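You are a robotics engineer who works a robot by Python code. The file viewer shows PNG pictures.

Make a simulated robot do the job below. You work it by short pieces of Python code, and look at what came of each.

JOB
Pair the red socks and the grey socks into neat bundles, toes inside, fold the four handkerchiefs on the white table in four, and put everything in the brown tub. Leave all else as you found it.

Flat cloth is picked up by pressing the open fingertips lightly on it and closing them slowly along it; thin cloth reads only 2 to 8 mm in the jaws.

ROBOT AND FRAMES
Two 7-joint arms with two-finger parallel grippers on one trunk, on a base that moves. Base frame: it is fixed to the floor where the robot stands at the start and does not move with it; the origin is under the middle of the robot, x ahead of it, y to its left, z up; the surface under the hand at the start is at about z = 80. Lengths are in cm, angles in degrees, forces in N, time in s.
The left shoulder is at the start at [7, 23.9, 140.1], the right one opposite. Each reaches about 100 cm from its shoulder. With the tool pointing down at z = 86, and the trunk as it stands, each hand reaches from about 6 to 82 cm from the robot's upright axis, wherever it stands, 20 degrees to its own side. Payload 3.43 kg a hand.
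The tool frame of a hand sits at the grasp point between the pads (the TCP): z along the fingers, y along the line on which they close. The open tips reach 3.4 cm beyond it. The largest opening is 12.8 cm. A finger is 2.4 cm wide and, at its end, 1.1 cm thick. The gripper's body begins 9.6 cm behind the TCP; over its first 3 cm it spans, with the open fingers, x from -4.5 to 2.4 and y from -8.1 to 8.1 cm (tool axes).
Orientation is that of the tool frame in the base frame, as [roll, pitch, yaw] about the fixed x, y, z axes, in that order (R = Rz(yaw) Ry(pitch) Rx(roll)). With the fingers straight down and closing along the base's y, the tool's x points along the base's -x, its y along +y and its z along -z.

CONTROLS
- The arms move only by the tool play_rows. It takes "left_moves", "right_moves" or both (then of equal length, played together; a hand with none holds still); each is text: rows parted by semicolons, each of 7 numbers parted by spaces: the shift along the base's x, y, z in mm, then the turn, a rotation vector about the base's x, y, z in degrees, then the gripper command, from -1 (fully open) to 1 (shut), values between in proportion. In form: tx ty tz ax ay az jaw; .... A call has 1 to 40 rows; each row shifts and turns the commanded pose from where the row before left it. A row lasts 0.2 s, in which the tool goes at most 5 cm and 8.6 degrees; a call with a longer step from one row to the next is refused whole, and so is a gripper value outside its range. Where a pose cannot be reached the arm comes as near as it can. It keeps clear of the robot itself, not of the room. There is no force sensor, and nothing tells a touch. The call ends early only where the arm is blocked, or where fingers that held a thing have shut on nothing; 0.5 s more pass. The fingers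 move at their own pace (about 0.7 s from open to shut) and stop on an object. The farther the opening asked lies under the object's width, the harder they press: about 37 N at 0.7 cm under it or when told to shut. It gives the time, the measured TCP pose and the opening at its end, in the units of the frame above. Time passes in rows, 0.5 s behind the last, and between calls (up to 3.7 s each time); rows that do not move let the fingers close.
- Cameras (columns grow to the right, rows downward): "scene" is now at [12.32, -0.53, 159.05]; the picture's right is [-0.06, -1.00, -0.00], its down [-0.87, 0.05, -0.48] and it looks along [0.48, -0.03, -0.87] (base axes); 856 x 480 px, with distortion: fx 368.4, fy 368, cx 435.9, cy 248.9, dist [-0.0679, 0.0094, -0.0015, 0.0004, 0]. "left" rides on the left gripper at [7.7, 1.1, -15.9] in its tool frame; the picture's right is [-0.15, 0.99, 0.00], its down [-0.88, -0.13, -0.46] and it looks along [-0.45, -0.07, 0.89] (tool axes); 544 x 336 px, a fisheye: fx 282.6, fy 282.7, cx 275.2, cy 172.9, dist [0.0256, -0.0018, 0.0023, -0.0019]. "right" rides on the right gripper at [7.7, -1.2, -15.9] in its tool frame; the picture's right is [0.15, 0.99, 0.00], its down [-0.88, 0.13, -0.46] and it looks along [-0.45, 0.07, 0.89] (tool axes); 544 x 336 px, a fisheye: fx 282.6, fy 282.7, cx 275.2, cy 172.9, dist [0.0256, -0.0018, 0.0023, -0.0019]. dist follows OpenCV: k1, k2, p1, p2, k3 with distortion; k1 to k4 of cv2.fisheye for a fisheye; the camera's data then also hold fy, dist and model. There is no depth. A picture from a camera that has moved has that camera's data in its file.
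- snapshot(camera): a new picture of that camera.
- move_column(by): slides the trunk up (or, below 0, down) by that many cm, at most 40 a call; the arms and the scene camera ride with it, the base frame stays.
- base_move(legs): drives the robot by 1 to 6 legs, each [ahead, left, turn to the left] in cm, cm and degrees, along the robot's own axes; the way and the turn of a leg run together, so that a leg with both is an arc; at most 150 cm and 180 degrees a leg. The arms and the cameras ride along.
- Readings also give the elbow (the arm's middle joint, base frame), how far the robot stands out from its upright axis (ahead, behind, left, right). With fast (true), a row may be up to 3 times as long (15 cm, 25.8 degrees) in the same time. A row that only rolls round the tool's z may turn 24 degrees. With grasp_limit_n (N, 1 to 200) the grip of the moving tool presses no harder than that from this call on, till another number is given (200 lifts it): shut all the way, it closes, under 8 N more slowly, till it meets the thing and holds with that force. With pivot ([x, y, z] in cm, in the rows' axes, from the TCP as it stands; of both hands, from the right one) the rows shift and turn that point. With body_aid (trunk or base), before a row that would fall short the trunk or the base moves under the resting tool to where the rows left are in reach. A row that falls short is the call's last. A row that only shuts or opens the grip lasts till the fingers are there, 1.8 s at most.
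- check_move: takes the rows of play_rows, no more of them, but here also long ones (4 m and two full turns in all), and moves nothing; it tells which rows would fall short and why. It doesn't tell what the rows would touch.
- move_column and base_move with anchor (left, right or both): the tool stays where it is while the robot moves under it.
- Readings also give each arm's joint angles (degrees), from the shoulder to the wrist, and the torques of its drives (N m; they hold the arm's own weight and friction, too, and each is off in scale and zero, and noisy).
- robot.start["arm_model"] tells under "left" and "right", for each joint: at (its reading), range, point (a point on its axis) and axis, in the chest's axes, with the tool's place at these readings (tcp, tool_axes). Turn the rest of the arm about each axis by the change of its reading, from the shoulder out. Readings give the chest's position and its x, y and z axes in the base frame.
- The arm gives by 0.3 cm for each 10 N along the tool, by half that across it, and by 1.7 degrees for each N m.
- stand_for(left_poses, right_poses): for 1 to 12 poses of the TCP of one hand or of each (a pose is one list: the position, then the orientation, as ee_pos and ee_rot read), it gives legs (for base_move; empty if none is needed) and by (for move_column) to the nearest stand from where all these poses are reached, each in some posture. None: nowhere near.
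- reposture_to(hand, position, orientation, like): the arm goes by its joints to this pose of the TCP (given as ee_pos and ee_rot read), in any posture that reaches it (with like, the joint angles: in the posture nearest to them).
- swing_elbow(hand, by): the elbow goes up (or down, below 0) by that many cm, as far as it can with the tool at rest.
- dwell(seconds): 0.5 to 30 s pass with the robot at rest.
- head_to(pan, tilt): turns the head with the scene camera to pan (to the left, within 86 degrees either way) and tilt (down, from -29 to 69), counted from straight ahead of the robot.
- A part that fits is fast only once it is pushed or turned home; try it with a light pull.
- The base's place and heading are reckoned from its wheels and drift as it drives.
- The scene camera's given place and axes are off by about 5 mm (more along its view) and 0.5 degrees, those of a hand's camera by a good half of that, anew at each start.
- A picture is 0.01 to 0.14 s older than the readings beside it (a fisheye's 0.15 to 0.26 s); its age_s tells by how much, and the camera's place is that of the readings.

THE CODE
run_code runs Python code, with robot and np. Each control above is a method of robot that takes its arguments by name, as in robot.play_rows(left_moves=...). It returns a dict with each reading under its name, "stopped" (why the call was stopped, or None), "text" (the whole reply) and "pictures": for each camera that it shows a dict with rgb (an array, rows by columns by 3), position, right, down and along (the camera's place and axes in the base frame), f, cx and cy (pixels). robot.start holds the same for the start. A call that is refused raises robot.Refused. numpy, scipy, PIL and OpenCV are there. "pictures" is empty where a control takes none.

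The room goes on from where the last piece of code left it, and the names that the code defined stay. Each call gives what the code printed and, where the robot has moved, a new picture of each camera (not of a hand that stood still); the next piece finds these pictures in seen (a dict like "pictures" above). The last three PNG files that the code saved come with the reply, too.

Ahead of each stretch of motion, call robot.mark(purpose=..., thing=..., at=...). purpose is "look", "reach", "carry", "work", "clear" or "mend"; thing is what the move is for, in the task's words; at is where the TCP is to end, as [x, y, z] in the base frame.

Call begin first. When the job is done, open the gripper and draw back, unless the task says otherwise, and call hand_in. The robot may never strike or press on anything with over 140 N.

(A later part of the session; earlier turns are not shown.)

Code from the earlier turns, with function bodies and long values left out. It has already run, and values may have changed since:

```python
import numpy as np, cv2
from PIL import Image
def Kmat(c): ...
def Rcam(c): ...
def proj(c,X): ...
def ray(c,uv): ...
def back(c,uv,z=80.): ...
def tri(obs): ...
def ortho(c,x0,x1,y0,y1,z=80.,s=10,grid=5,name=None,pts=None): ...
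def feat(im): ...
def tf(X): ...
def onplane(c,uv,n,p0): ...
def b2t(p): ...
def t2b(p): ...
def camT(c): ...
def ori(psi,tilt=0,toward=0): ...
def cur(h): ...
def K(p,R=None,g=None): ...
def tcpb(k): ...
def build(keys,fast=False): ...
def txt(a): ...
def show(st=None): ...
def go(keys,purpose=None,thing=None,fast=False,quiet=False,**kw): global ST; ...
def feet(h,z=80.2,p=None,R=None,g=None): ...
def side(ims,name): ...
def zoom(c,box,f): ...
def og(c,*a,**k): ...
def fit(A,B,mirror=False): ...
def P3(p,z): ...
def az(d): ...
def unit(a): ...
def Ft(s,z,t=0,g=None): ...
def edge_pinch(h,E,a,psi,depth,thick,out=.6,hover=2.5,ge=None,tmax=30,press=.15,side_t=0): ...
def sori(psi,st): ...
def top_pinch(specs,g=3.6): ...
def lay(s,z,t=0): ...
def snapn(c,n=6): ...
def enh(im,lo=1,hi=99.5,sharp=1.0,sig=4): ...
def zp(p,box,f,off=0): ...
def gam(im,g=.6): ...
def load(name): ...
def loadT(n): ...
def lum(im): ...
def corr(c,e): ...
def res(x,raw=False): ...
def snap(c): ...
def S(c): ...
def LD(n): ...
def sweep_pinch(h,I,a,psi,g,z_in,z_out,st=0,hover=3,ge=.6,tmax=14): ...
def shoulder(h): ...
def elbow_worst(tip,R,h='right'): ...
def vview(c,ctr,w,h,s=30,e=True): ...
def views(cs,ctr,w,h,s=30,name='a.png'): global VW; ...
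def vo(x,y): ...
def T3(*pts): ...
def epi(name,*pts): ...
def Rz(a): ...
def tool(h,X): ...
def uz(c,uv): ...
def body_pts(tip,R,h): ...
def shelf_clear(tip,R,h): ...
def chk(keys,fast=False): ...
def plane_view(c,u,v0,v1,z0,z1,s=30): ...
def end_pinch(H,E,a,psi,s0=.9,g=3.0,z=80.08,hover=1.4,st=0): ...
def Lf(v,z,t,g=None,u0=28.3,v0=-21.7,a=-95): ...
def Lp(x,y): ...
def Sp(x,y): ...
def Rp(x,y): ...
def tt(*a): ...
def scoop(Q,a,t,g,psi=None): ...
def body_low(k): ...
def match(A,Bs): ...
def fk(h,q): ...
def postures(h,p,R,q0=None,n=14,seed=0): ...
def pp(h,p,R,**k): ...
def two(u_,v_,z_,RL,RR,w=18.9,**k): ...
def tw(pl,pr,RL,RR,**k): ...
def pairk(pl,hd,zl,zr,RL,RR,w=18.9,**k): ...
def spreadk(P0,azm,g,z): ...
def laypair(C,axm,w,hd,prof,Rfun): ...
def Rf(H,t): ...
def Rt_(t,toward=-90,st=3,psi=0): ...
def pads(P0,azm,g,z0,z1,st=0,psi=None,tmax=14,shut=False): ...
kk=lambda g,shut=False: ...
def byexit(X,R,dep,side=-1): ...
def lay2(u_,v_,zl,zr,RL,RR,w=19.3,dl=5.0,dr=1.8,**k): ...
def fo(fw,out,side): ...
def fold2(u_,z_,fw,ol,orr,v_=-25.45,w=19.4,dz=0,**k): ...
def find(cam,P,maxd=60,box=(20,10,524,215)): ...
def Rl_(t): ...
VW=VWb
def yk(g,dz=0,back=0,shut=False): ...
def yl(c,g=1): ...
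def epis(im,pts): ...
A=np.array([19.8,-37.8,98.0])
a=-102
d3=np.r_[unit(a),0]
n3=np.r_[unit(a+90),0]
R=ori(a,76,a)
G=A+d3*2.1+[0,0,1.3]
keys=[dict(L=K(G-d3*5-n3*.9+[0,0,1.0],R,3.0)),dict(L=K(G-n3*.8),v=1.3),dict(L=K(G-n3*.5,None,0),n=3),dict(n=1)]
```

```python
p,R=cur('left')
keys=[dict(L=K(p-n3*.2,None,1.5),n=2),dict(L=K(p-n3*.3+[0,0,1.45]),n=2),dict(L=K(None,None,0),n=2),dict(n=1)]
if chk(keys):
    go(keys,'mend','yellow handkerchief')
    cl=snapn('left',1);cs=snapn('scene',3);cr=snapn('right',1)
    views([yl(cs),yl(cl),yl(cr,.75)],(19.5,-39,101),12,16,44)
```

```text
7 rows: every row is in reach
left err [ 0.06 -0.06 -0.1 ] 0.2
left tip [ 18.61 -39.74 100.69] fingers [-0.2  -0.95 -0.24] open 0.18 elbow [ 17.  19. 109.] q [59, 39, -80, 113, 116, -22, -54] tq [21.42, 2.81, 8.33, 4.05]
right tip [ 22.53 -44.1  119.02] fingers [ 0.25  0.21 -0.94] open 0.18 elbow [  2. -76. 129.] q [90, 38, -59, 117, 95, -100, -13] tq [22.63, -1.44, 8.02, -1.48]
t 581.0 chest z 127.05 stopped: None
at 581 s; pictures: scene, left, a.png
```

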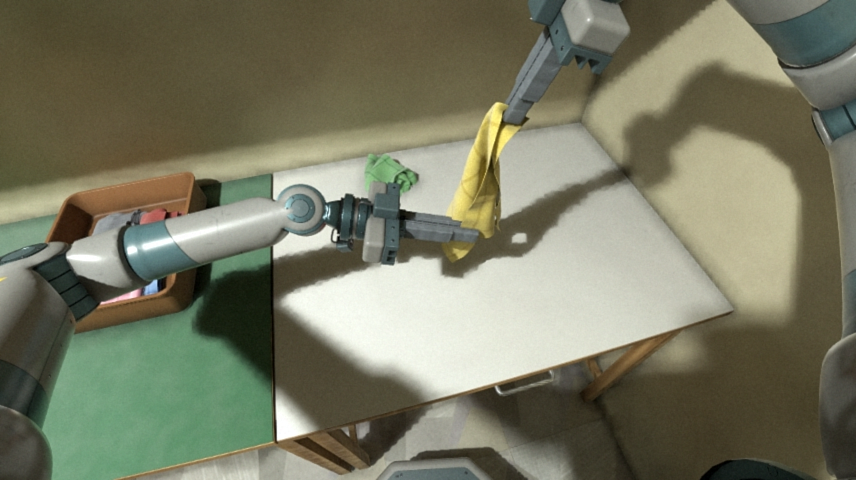

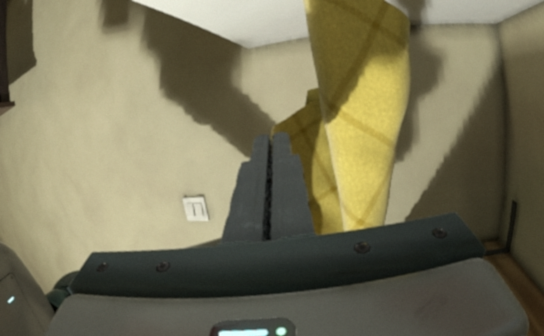

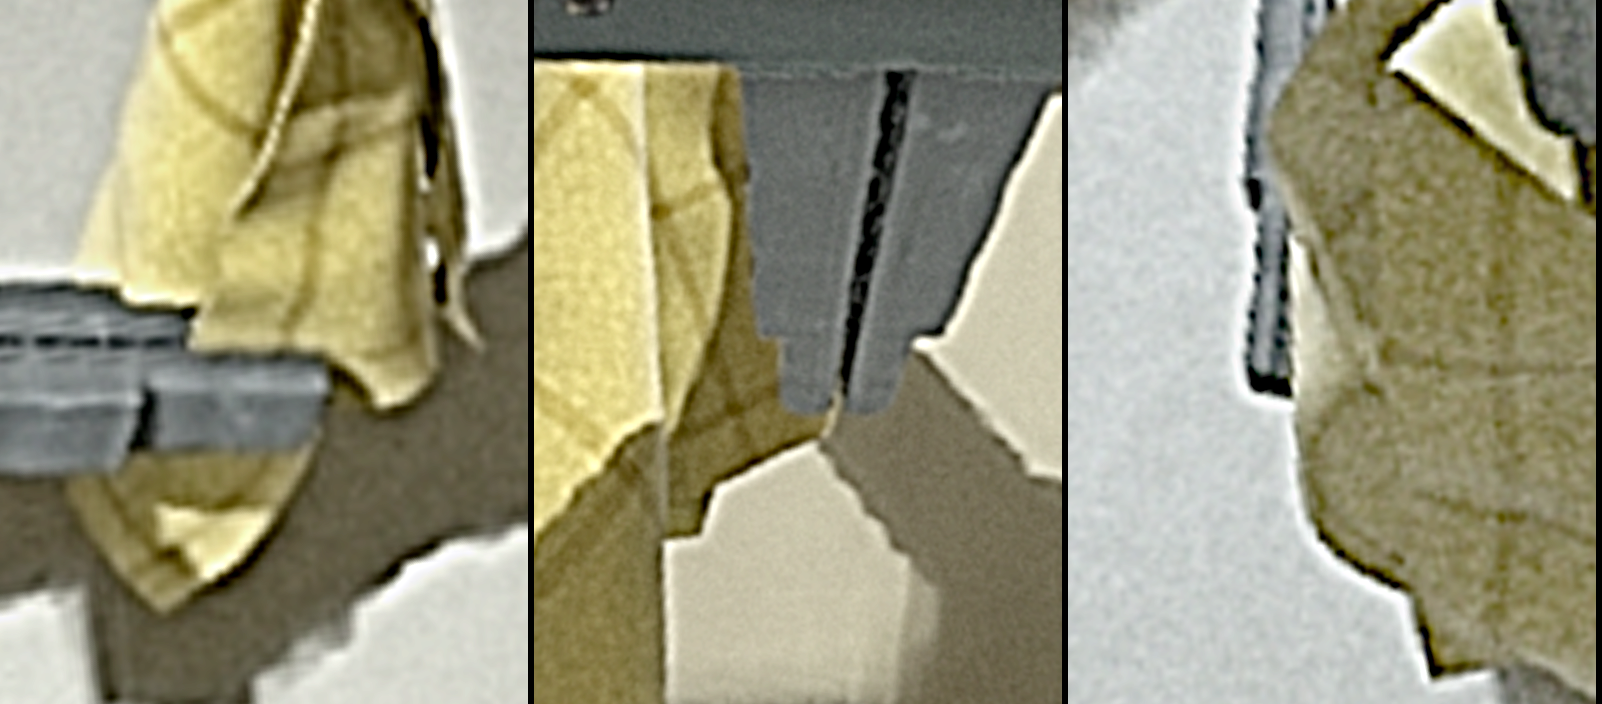

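```python
DL,DR=2.8,2.4
keys=[dict(L=byexit((18,-30,107),ori(-97,50,-95),DL),R=byexit((19,-44,118.5),ori(84,17,50),DR)),
      lay2(14,-23.5,112,112,ori(-91,12,-70),ori(90,14,70),w=20.6,dl=DL,dr=DR,v=2.6)]
pp('left',*keys[-1]['L'][:2],q0=[96,35,-82,135,91,-85,21])
if chk(keys):
    go(keys,'work','yellow handkerchief')
    ST=robot.dwell(seconds=.7)
    cl=snapn('left',1);cs=snapn('scene',1);cr=snapn('right',1)
    views([yl(cs),yl(cl),yl(cr,.75)],(14,-33,98),32,36,17)
```

```text
left [ 14.2284239  -22.87023217 109.02826398]
    [ 24.   9. 118.] [74, 25, -55, 134, 90, -112, 24]
    [ 23.  14. 130.] [93, 33, -78, 134, 94, -90, 23]
    [ 22.  15. 138.] [107, 34, -94, 134, 96, -75, 22]
right shelf clearance 4.8
right elbow at worst v [-79.3, -80.7]
9 rows: every row is in reach
left err [-0.05 -0.02  0.07] 0.4
right err [ 0.03  0.11 -0.05] 0.1
left tip [ 14.17 -22.89 109.1 ] fingers [ 0.06 -0.2  -0.98] open 0.18 elbow [ 21.  15. 141.] q [113, 33, -100, 135, 98, -70, 22] tq [20.08, -1.64, 7.13, -2.96]
right tip [ 14.24 -44.61 109.35] fingers [ 0.08  0.23 -0.97] open 0.18 elbow [ -1. -79. 123.] q [80, 44, -61, 128, 97, -98, -18] tq [20.81, -0.46, 7.35, -1.0]
t 584.4 chest z 127.06 stopped: None
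at 586 s; pictures: scene, right, left, a.png
```

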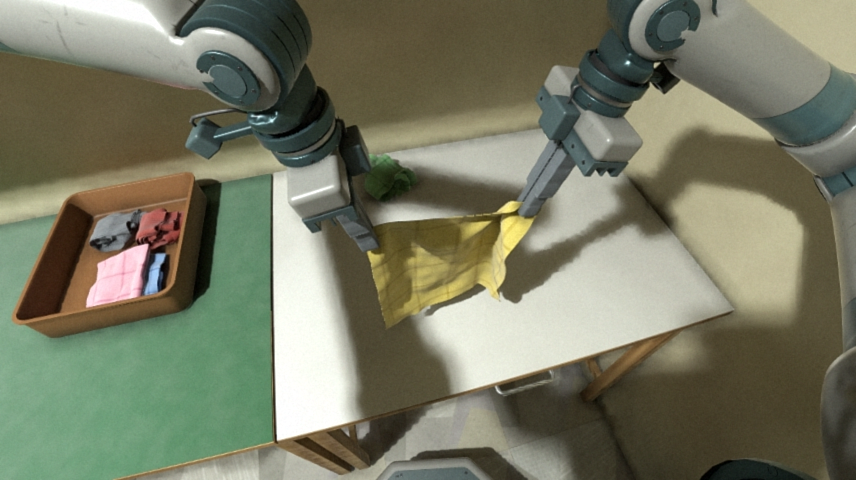

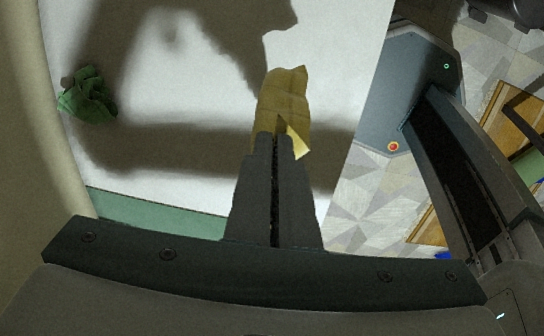

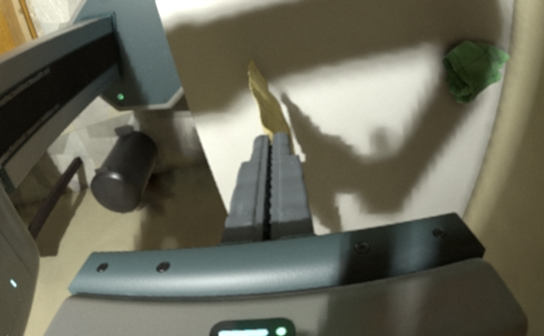

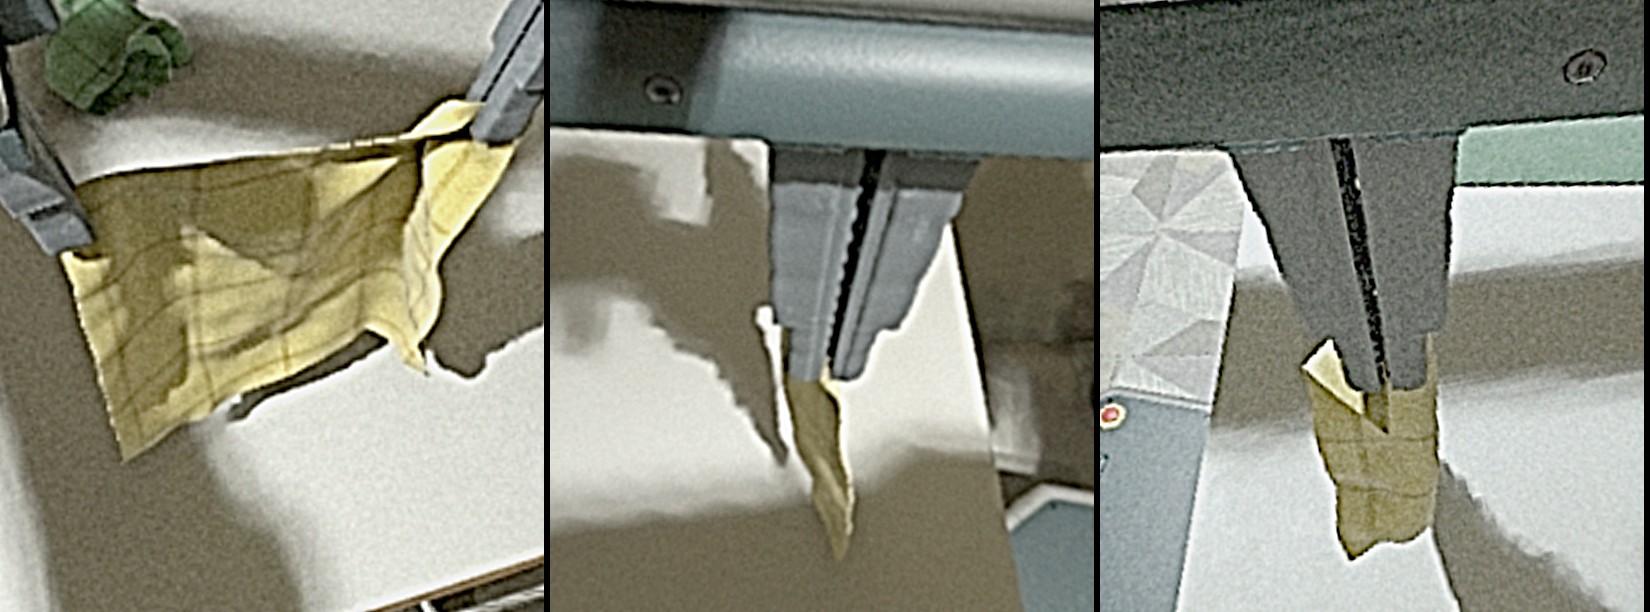

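```python
cs=snapn('scene',8);cr=snapn('right',4)
side([zoom(yl(cs),(440,175,560,315),7),zoom(yl(cr,.7),(235,50,335,190),7)],'b.png')
```

```text
at 586 s; pictures: b.png
```

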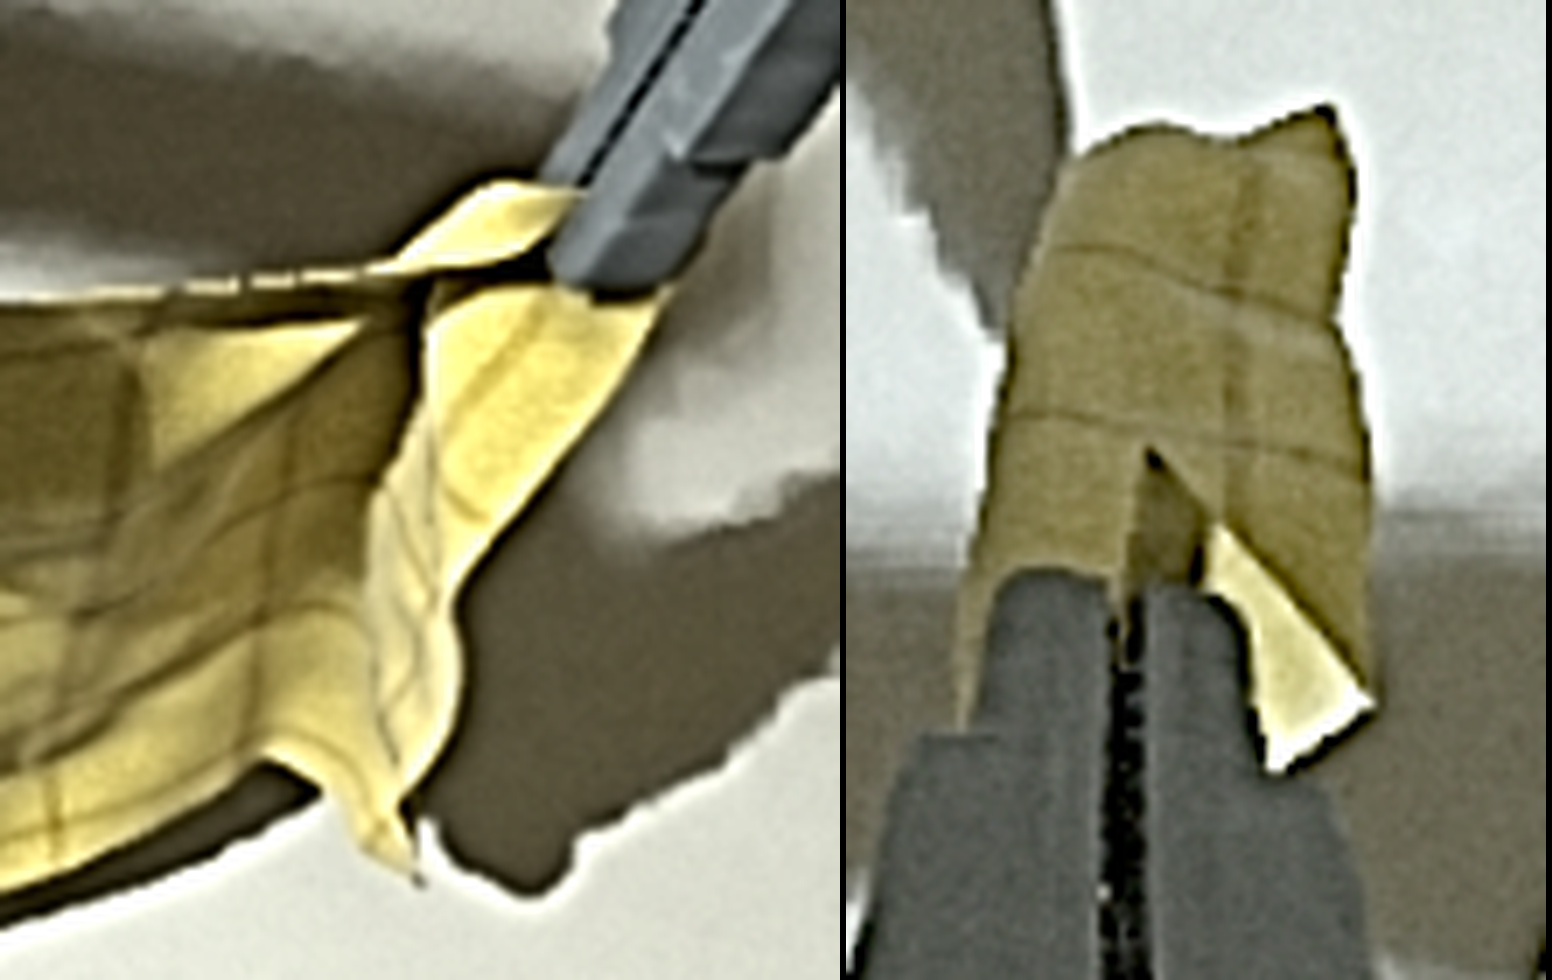

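```python
def lay3(u_,v_,z_,fw,ol,orr,w=20.9,**k): return lay2(u_,v_,z_,z_,fo(fw,ol,'L'),fo(fw,orr,'R'),w=w,dl=DL,dr=DR,**k)
keys=[lay3(12,-24.5,110.5,2,-10,4,v=1.5),lay3(13,-24.5,107.8,2,-9,-2,v=1.5),lay3(17.5,-23.8,104.5,3,-7,-7,v=2),lay3(27,-23,96.3,7,-4,-12,v=2.6),
      lay3(35.5,-22.7,88,11,-3,-14,v=2.6),lay3(41,-22.6,85,13,-3,-14,v=2.2),lay3(45,-22.6,84.6,14,-3,-14,v=2)]
for k in keys: print(np.round(k['L'][0],1),np.round(k['R'][0],1))
robot.mark(purpose='work',thing='yellow handkerchief',at=list(ST['left_ee_pos']))
ST=robot.swing_elbow(hand='left',by=-12);show()
print(chk(keys))
```

```text
[ 12.1 -23.8 107.5] [ 12.1 -46.4 108. ]
[ 13.1 -23.8 104.8] [ 13.1 -46.7 105.4]
[ 17.7 -23.  101.6] [ 17.6 -46.2 102.3]
[ 27.4 -22.   93.4] [ 27.3 -45.6  94.2]
[ 36.  -21.6  85.2] [ 35.9 -45.3  86. ]
[ 41.6 -21.5  82.2] [ 41.5 -45.2  83. ]
[ 45.7 -21.5  81.8] [ 45.5 -45.2  82.6]
left tip [ 14.22 -22.88 109.11] fingers [ 0.06 -0.2  -0.98] open 0.18 elbow [ 23.  14. 130.] q [94, 33, -78, 135, 94, -89, 24] tq [21.41, -0.79, 7.8, -1.81]
right tip [ 14.28 -44.59 109.38] fingers [ 0.08  0.23 -0.97] open 0.18 elbow [ -1. -79. 123.] q [80, 44, -61, 128, 97, -98, -18] tq [20.87, -0.33, 7.67, -0.85]
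t 586.9 chest z 127.08 stopped: None
right elbow at worst v [-79.4, -77.5, -74.5, -69.5, -64.6, -60.8, -57.5]
23 rows: every row is in reach
True
at 587 s; pictures: scene
```

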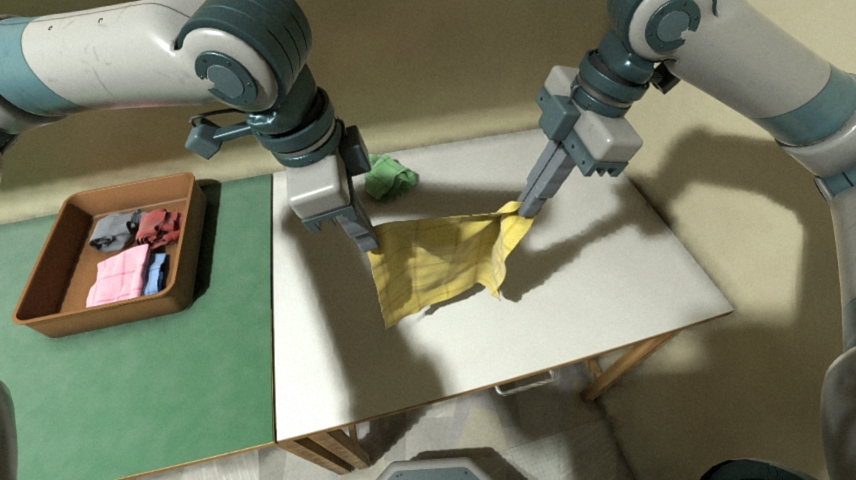

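```python
go(keys,'work','yellow handkerchief')
cl=snapn('left',2);cs=snapn('scene',3);cr=snapn('right',2)
side([og(yl(cs),10,52,-54,-12,s=13),og(yl(cl),10,52,-54,-12,s=13),og(yl(cr),10,52,-54,-12,s=13)],'a.png')
```

```text
left err [-0.01  0.06 -0.05] 0.2
right err [-0.05  0.12  0.01] 0.3
left tip [ 45.69 -21.48  81.77] fingers [ 0.24 -0.05 -0.97] open 0.18 elbow [ 23.   9. 116.] q [75, 26, -94, 80, 65, -70, -20] tq [27.22, 1.94, 7.81, 1.4]
right tip [ 45.44 -45.13  82.63] fingers [ 0.23 -0.24 -0.94] open 0.18 elbow [ 12. -58. 116.] q [75, 10, -93, 62, 60, -78, -42] tq [29.87, 0.28, 6.81, 0.22]
t 592.1 chest z 127.08 stopped: None
at 592 s; pictures: scene, right, left, a.png
```

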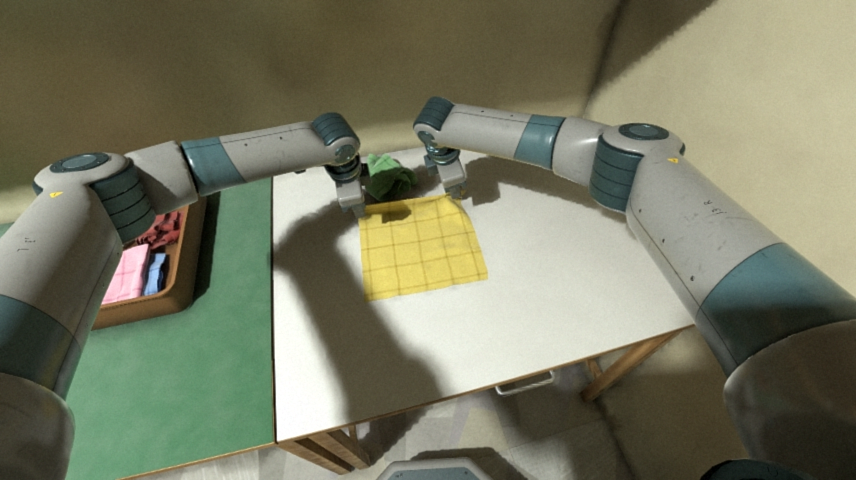

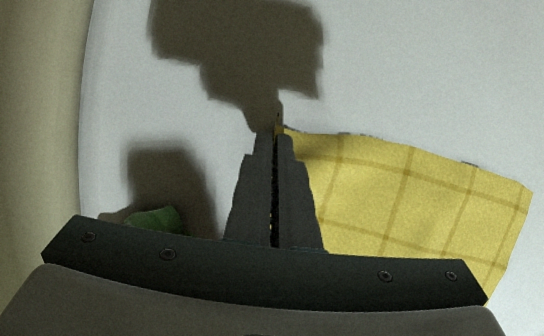

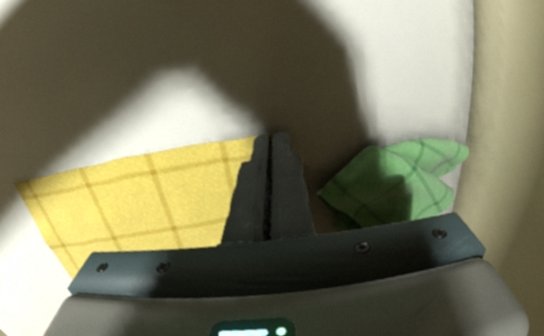

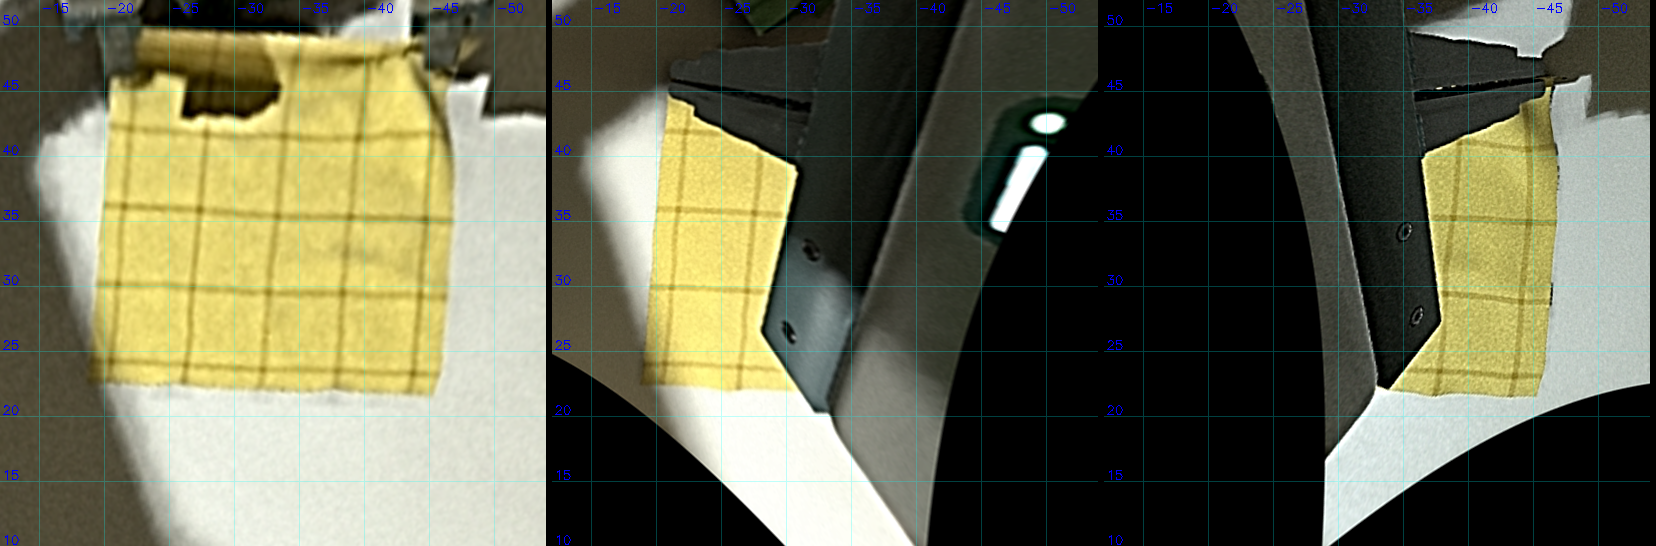

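```python
def fold3(ul,ur,v_,z_,fw,ol,orr,w=20.9,**k):
    return dict(L=byexit((ul,v_,z_+.2),fo(fw,ol,'L'),DL),R=byexit((ur,v_-w,z_),fo(fw,orr,'R'),DR),**k)
keys=[fold3(42,41.7,-22.3,89.5,12,-3,-13,v=2.2),fold3(36,35.3,-21.9,92,16,-3,-11,v=2.2),fold3(29.5,28.7,-21.4,89.5,28,-2,-10,v=2.2),fold3(25.3,24.4,-21.1,85.5,39,0,-9,v=1.8),fold3(23.7,22.8,-21.0,83.8,42,0,-9,v=1.2)]
for k in keys: print(np.round(k['L'][0],1),np.round(k['R'][0],1),round(body_low(k['L']),1),round(body_low(k['R']),1))
pp('left',*keys[-1]['L'][:2]);pp('right',*keys[-1]['R'][:2])
if chk(keys):
    go(keys,'work','yellow handkerchief')
    cl=snapn('left',2);cs=snapn('scene',2);cr=snapn('right',2)
    side([gam(og(yl(c),14,40,-52,-12,z=80.5,s=13),.7) for c in(cs,cl,cr)],'a.png')
```

```text
[ 42.6 -21.2  86.9] [ 42.1 -44.9  87.5] 97.8 97.2
[ 36.8 -20.8  89.5] [ 35.9 -44.4  90. ] 99.6 99.2
[ 30.8 -20.3  87.2] [ 29.7 -43.9  87.6] 94.8 94.4
[ 27.1 -19.9  83.5] [ 25.8 -43.6  83.8] 88.5 88.1
[ 25.6 -19.8  81.9] [ 24.3 -43.5  82.2] 86.2 85.8
left [ 25.5735657  -19.8         81.91919449]
    [-6.  7. 86.] [11, 13, -43, 126, -18, -100, -40]
    [ 18.  12. 106.] [59, 28, -101, 126, 13, -103, 20]
    [ 25.  -4. 126.] [92, 7, -144, 126, 30, -84, 64]
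right [ 24.26053189 -43.46066872  82.17791501]
    [-19. -55.  86.] [10, 12, -35, 124, -10, -91, -63]
    [ -1. -72. 106.] [56, 33, -96, 124, 10, -91, -4]
    [ 12. -62. 126.] [92, 14, -142, 124, 21, -77, 41]
right elbow at worst v [-61.0, -66.7, -70.6, -71.9, -72.0]
15 rows: every row is in reach
left err [-0.09 -0.14  0.05] 0.4
right err [-0.01 -0.08  0.07] 0.2
left tip [ 25.48 -19.94  81.97] fingers [ 0.67 -0.   -0.74] open 0.18 elbow [ 21.  10. 110.] q [66, 26, -110, 127, 17, -101, 28] tq [20.53, 1.66, 6.24, 4.12]
right tip [ 24.25 -43.54  82.25] fingers [ 0.66 -0.16 -0.73] open 0.18 elbow [  1. -72. 109.] q [64, 32, -104, 124, 13, -90, 4] tq [19.59, 1.36, 6.88, 3.23]
t 595.8 chest z 127.0 stopped: None
at 596 s; pictures: scene, right, left, a.png
```

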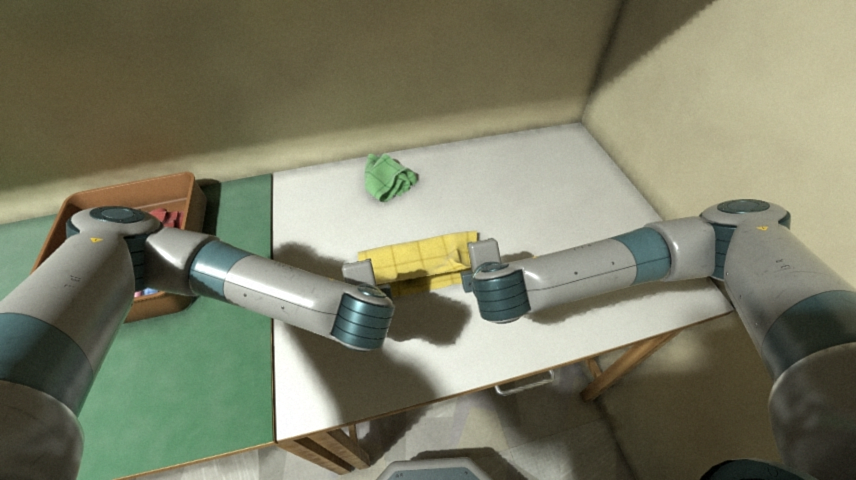

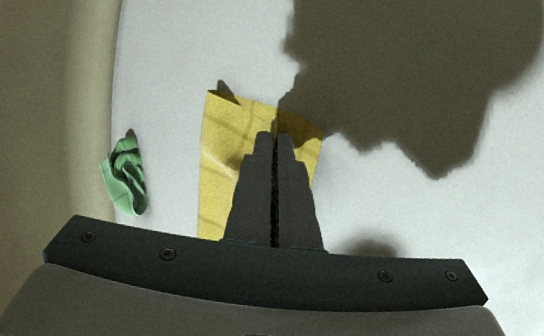

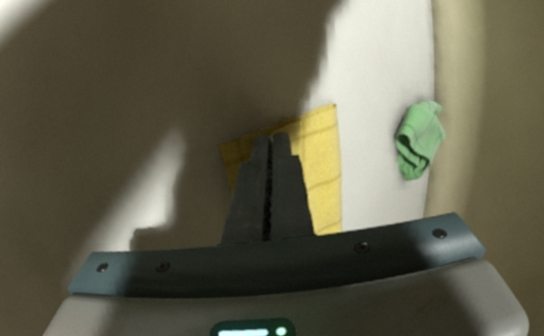

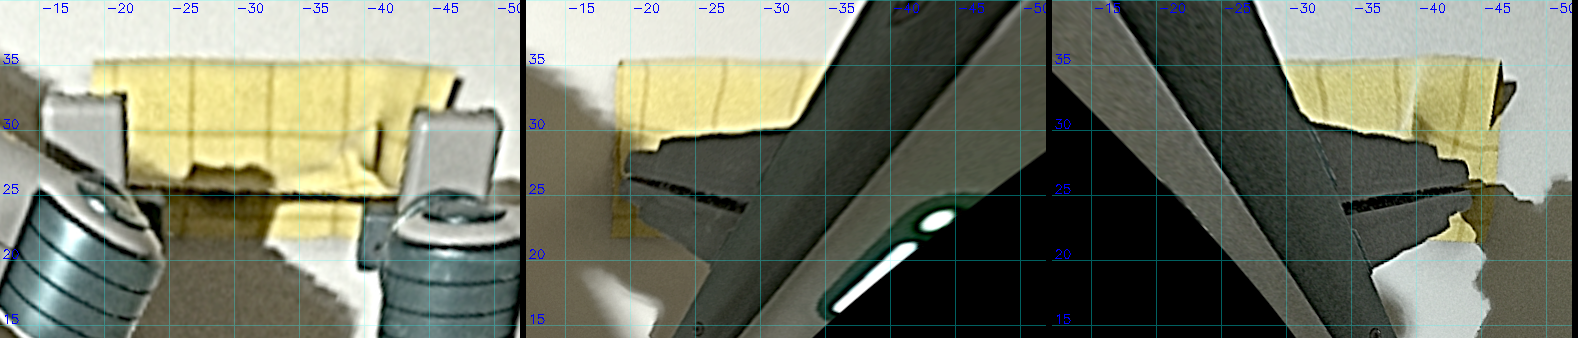

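```python
pl,Rl=cur('left');pr,Rr=cur('right')
keys=[dict(L=K(pl+[.4,0,.6],None,1.8),R=K(pr+[.4,-.1,.6],None,1.8),n=3),dict(L=K(pl+[-3,.5,1.0],None,2.2),R=K(pr+[-3,-.6,1.0],None,2.2),v=1.5),
      dict(L=K(pl+[-5.5,1,3.5],fo(34,0,'L'),3),R=K(pr+[-5,-2,3.5],fo(34,-2,'R'),3),v=2),
      dict(L=K((22,-21,89),ori(-80,14,0),5),R=K((23,-50,90),ori(72,22,20),4),v=3.5)]
if chk(keys):
    go(keys,'clear','yellow handkerchief')
    cl=snapn('left',2);cs=snapn('scene',4);cr=snapn('right',2)
    side([gam(og(yl(c),14,40,-52,-12,z=80.6,s=20),.7) for c in(cs,cr)],'a.png')
    G0=(57,-30,82)
    gr=[(n,c) for n,c in find('right',G0,42)+find('left',G0,42)]
    print([(n,np.round(c['position']).tolist()) for n,c in gr])
    ims=[vview(c,G0,22,22,12)[0] for n,c in gr]
    for im,(n,c) in zip(ims,gr): cv2.putText(im,n,(3,14),0,.5,(255,0,0),1)
    while len(ims)%6: ims.append(np.zeros_like(ims[0]))
    Image.fromarray(np.vstack([np.hstack(ims[i:i+6]) for i in range(0,len(ims),6)])).save('b.png')
```

```text
right elbow at worst v [-72.1, -73.0, -77.4, -81.3]
12 rows: every row is in reach
left err [ 0.04  0.01 -0.03] 0.4
right err [ 0.1  -0.08 -0.03] 0.2
left tip [ 22.04 -20.99  88.97] fingers [ 0.24  0.   -0.97] open 4.99 elbow [ 22.  12. 114.] q [71, 30, -88, 126, 58, -97, 26] tq [22.48, 1.12, 7.43, 2.08]
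right tip [ 23.1  -50.08  89.97] fingers [ 0.35  0.13 -0.93] open 4.07 elbow [ -5. -81. 120.] q [75, 50, -92, 123, 59, -68, -6] tq [19.89, 1.0, 8.46, 1.62]
t 599.2 chest z 127.16 stopped: None
[('405_right', [36.0, -54.0, 98.0]), ('422_right', [34.0, -52.0, 99.0]), ('694_right', [35.0, -45.0, 104.0]), ('724_right', [32.0, -40.0, 111.0]), ('019_left', [55.0, -7.0, 114.0]), ('070_left', [37.0, -12.0, 110.0]), ('094_left', [30.0, -22.0, 110.0]), ('101_left', [32.0, -15.0, 111.0]), ('243_left', [44.0, -2.0, 108.0]), ('422_left', [43.0, -1.0, 108.0]), ('694_left', [33.0, -16.0, 104.0]), ('743_left', [37.0, -13.0, 105.0]), ('770_left', [37.0, -11.0, 100.0]), ('1147_left', [42.0, -13.0, 101.0])]
at 599 s; pictures: scene, right, left, a.png, b.png
```

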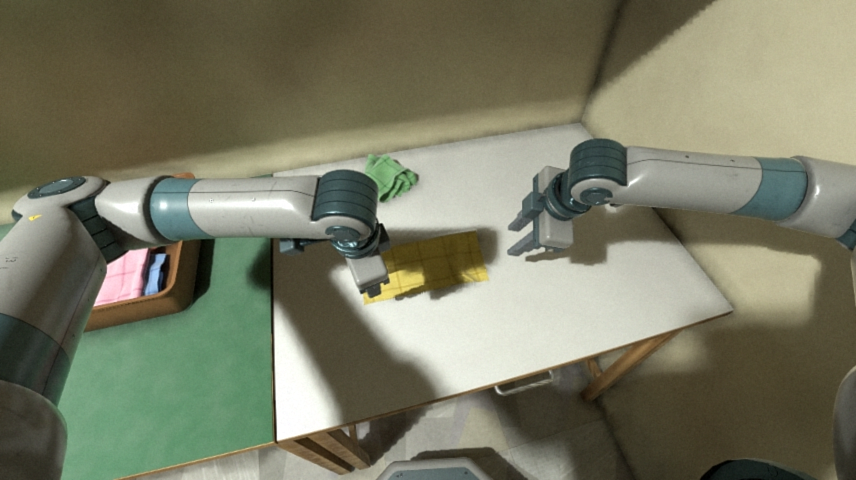

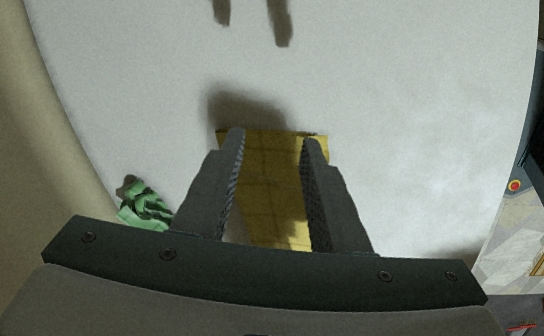

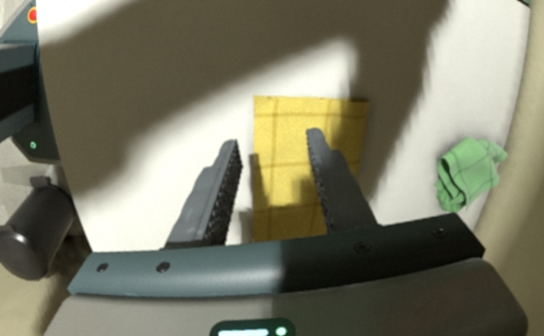

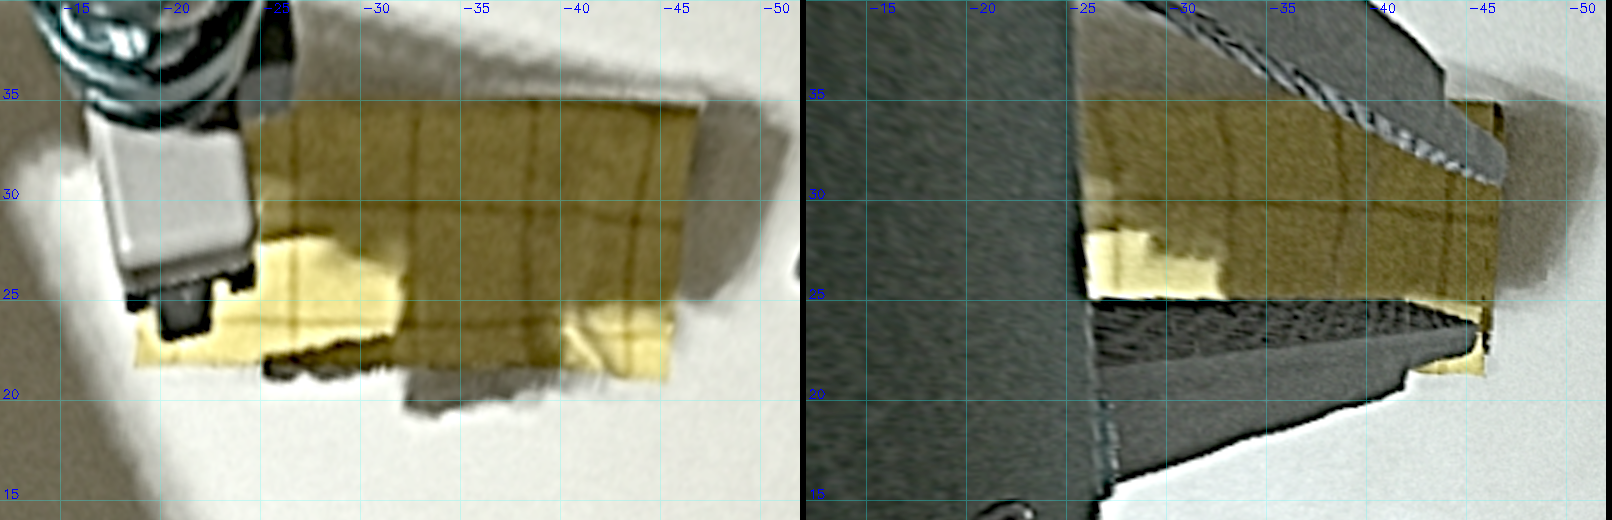

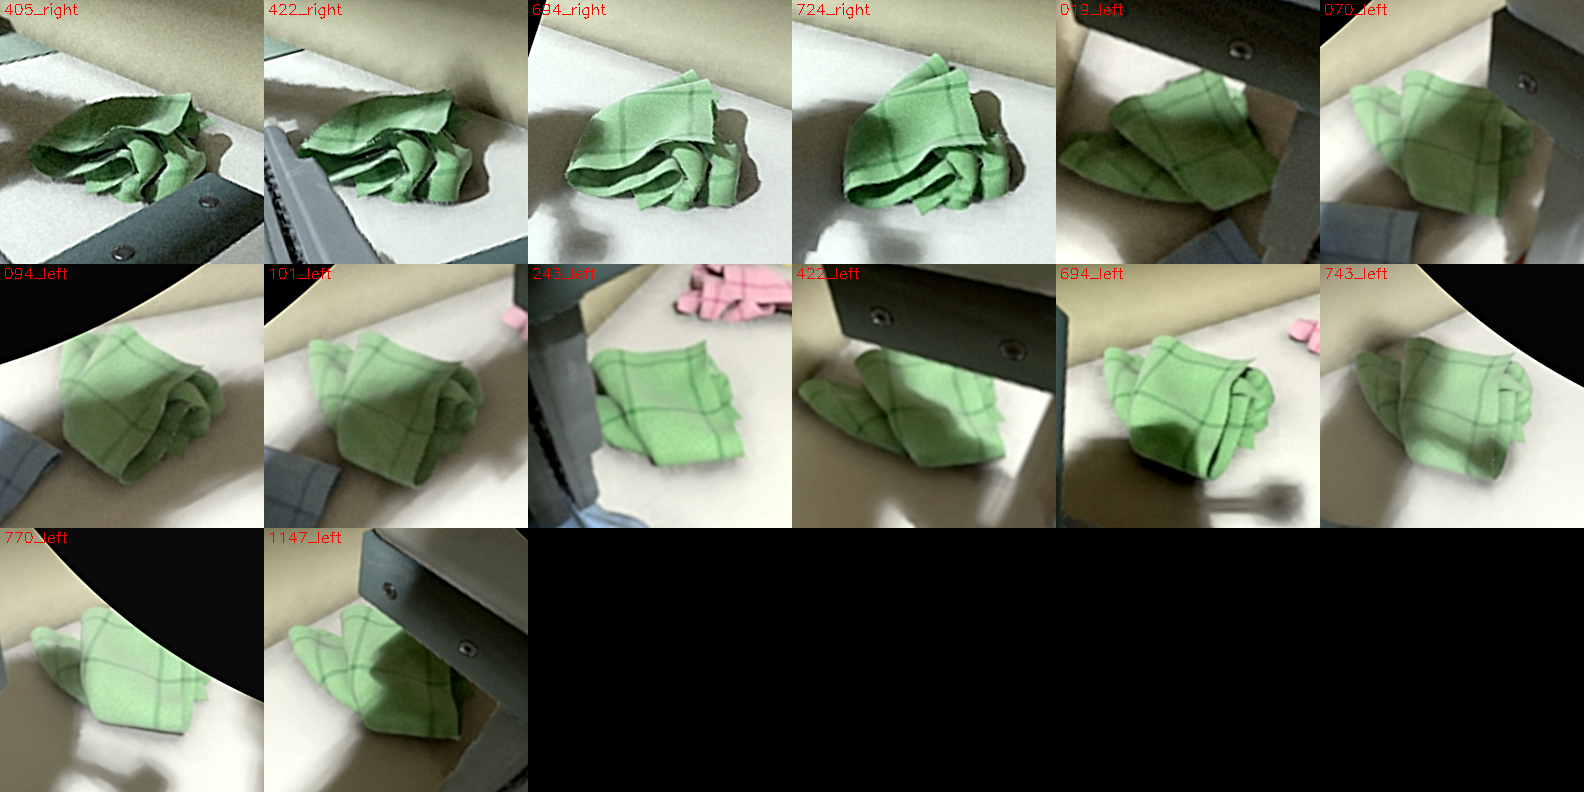

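```python
Gd=dict(gr)
views([Gd['405_right'],Gd['694_right'],Gd['724_right'],Gd['694_left']],(55,-33,84),12,14,33)
VWa=list(VW)
views([Gd['422_right'],Gd['743_left'],Gd['243_left'],cs],(55,-33,84),12,14,33,name='b.png');VWb=list(VW)
```

```text
at 599 s; pictures: a.png, b.png
```

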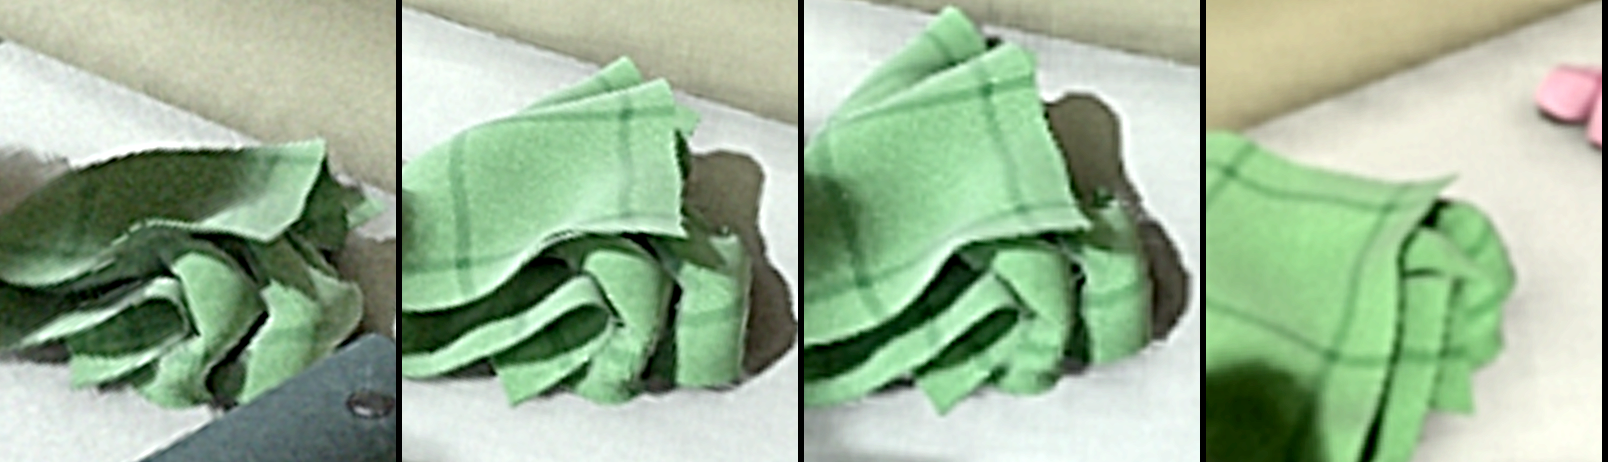

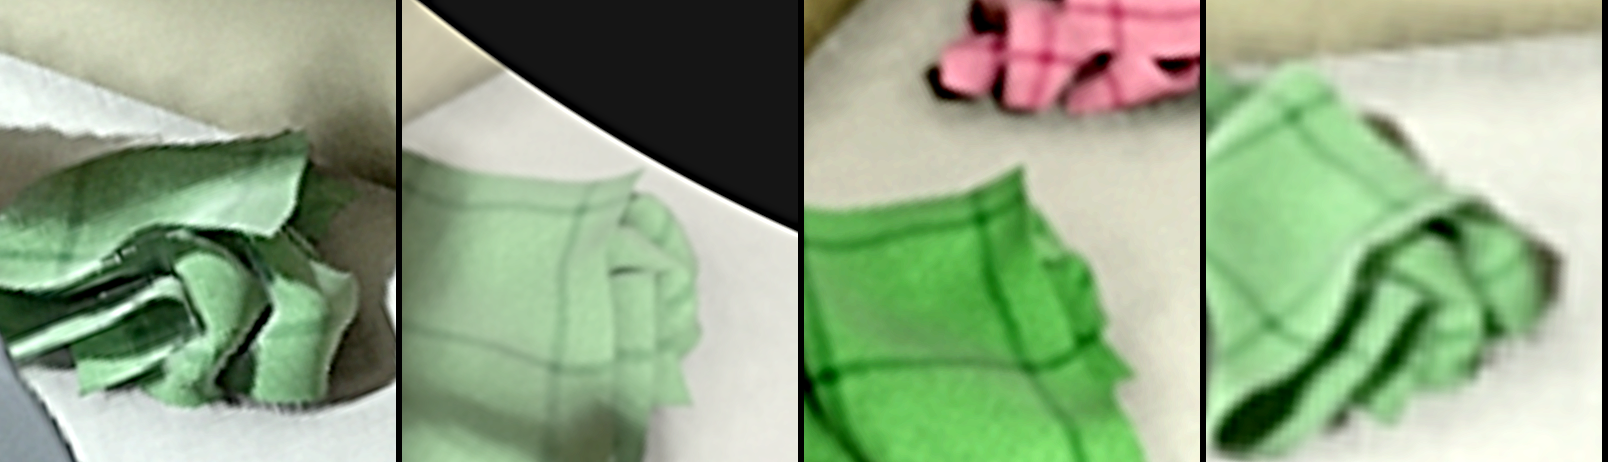

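```python
import inspect
show()
```

```text
left tip [ 22.04 -20.99  88.97] fingers [ 0.24  0.   -0.97] open 4.99 elbow [ 22.  12. 114.] q [71, 30, -88, 126, 58, -97, 26] tq [22.48, 1.12, 7.43, 2.08]
right tip [ 23.1  -50.08  89.97] fingers [ 0.35  0.13 -0.93] open 4.07 elbow [ -5. -81. 120.] q [75, 50, -92, 123, 59, -68, -6] tq [19.89, 1.0, 8.46, 1.62]
t 599.2 chest z 127.16 stopped: None
at 599 s; pictures: none, as the robot has not moved
```

```python
cs=snapn('scene',4)
Image.fromarray(cs['rgb']).resize((1712,960),Image.LANCZOS).save('s.png')
side([og(cs,10,70,-55,-10,z=80.4,s=16)],'a.png')
```

```text
at 599 s; pictures: s.png, a.png
```

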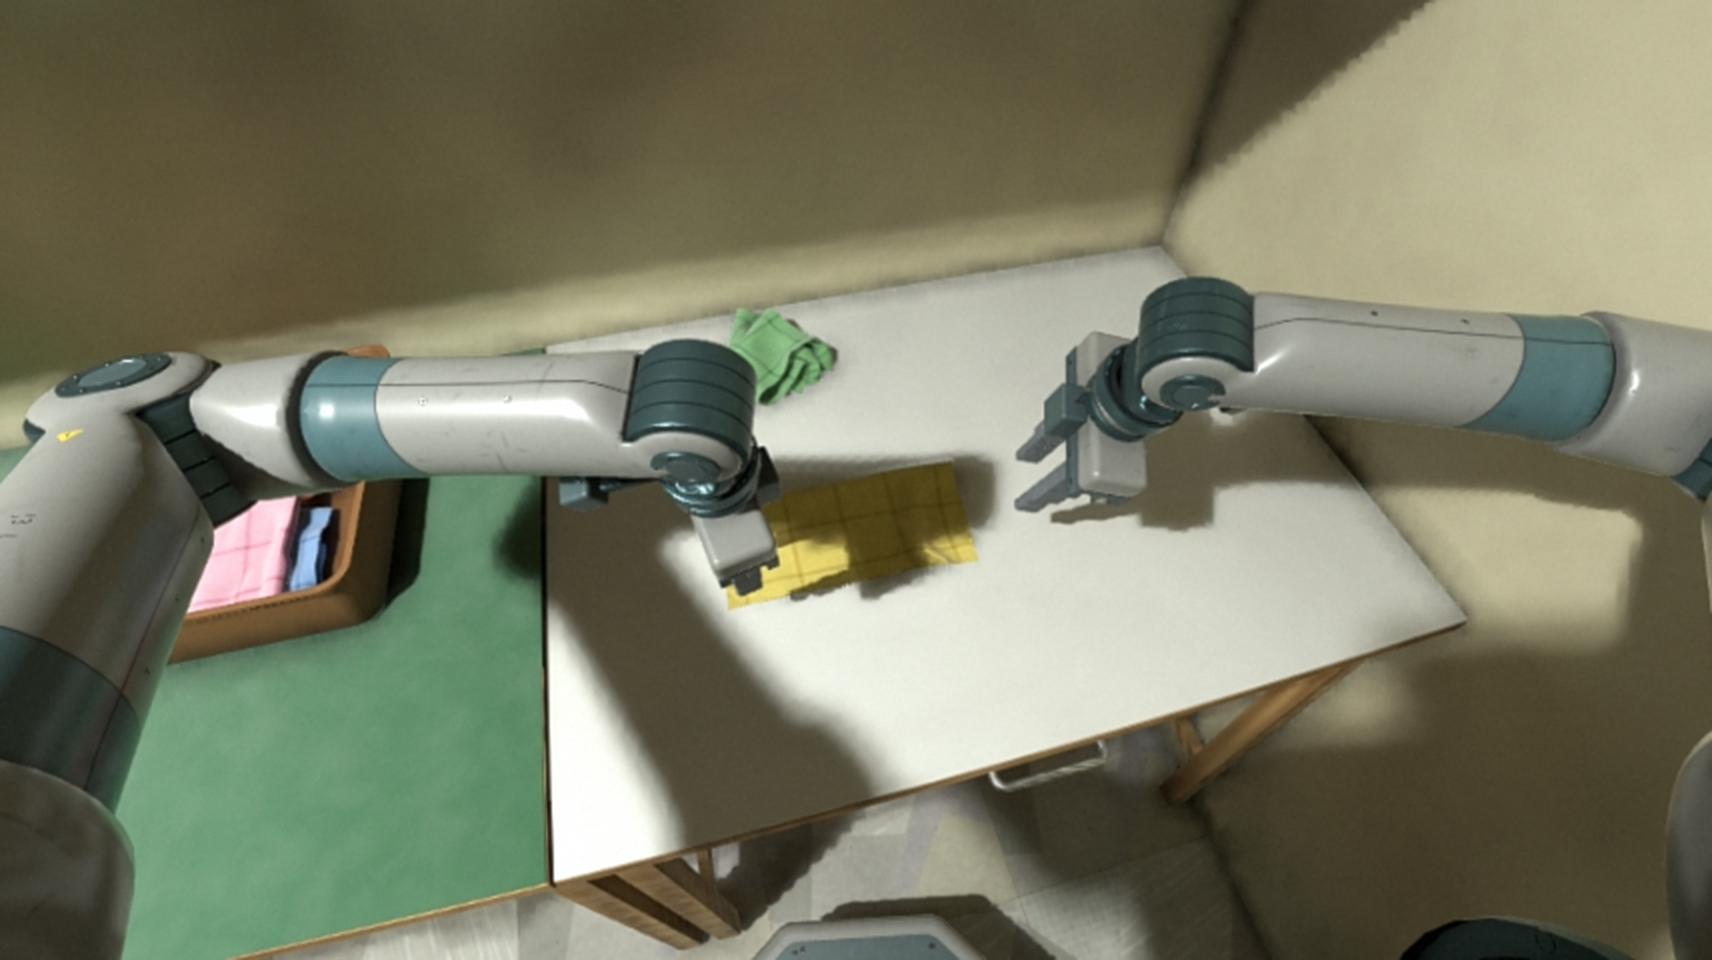

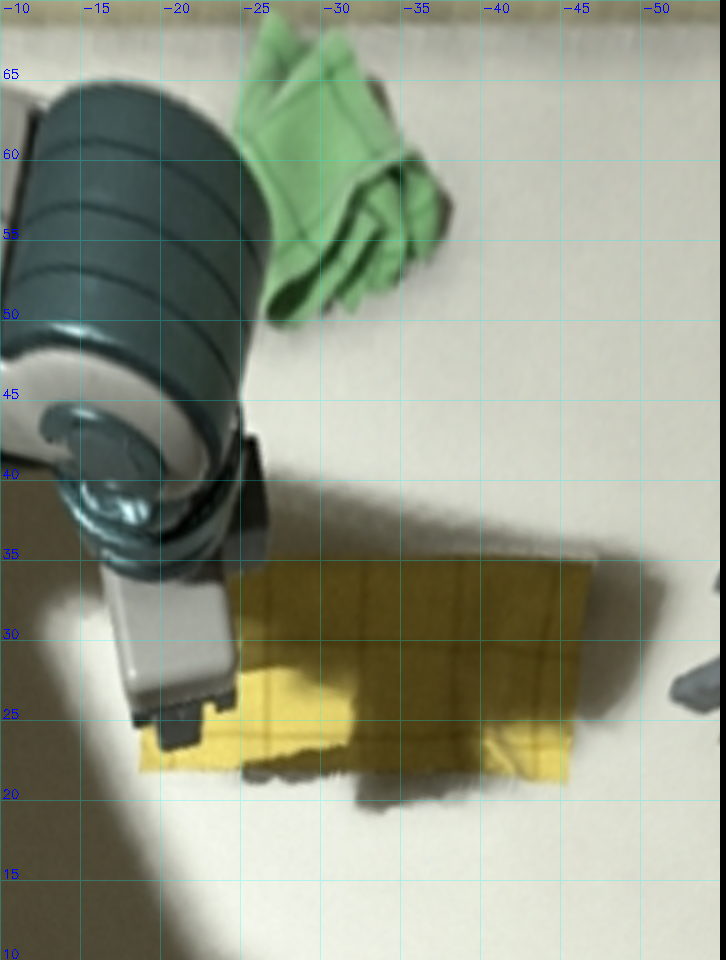

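```python
C=np.array([28.3,-32.6]);Rm=sori(-2.5,0)
ks=[dict(L=K((24,-27,88),ori(-48,8,10),6.4)),dict(L=K(P3(C,84.5),Rm,6.4))]
ks2=top_pinch({'L':(C,Rm,79.95)},6.4)
print(chk(ks+ks2))
```

```text
26 rows: every row is in reach
True
at 599 s; pictures: scene
```

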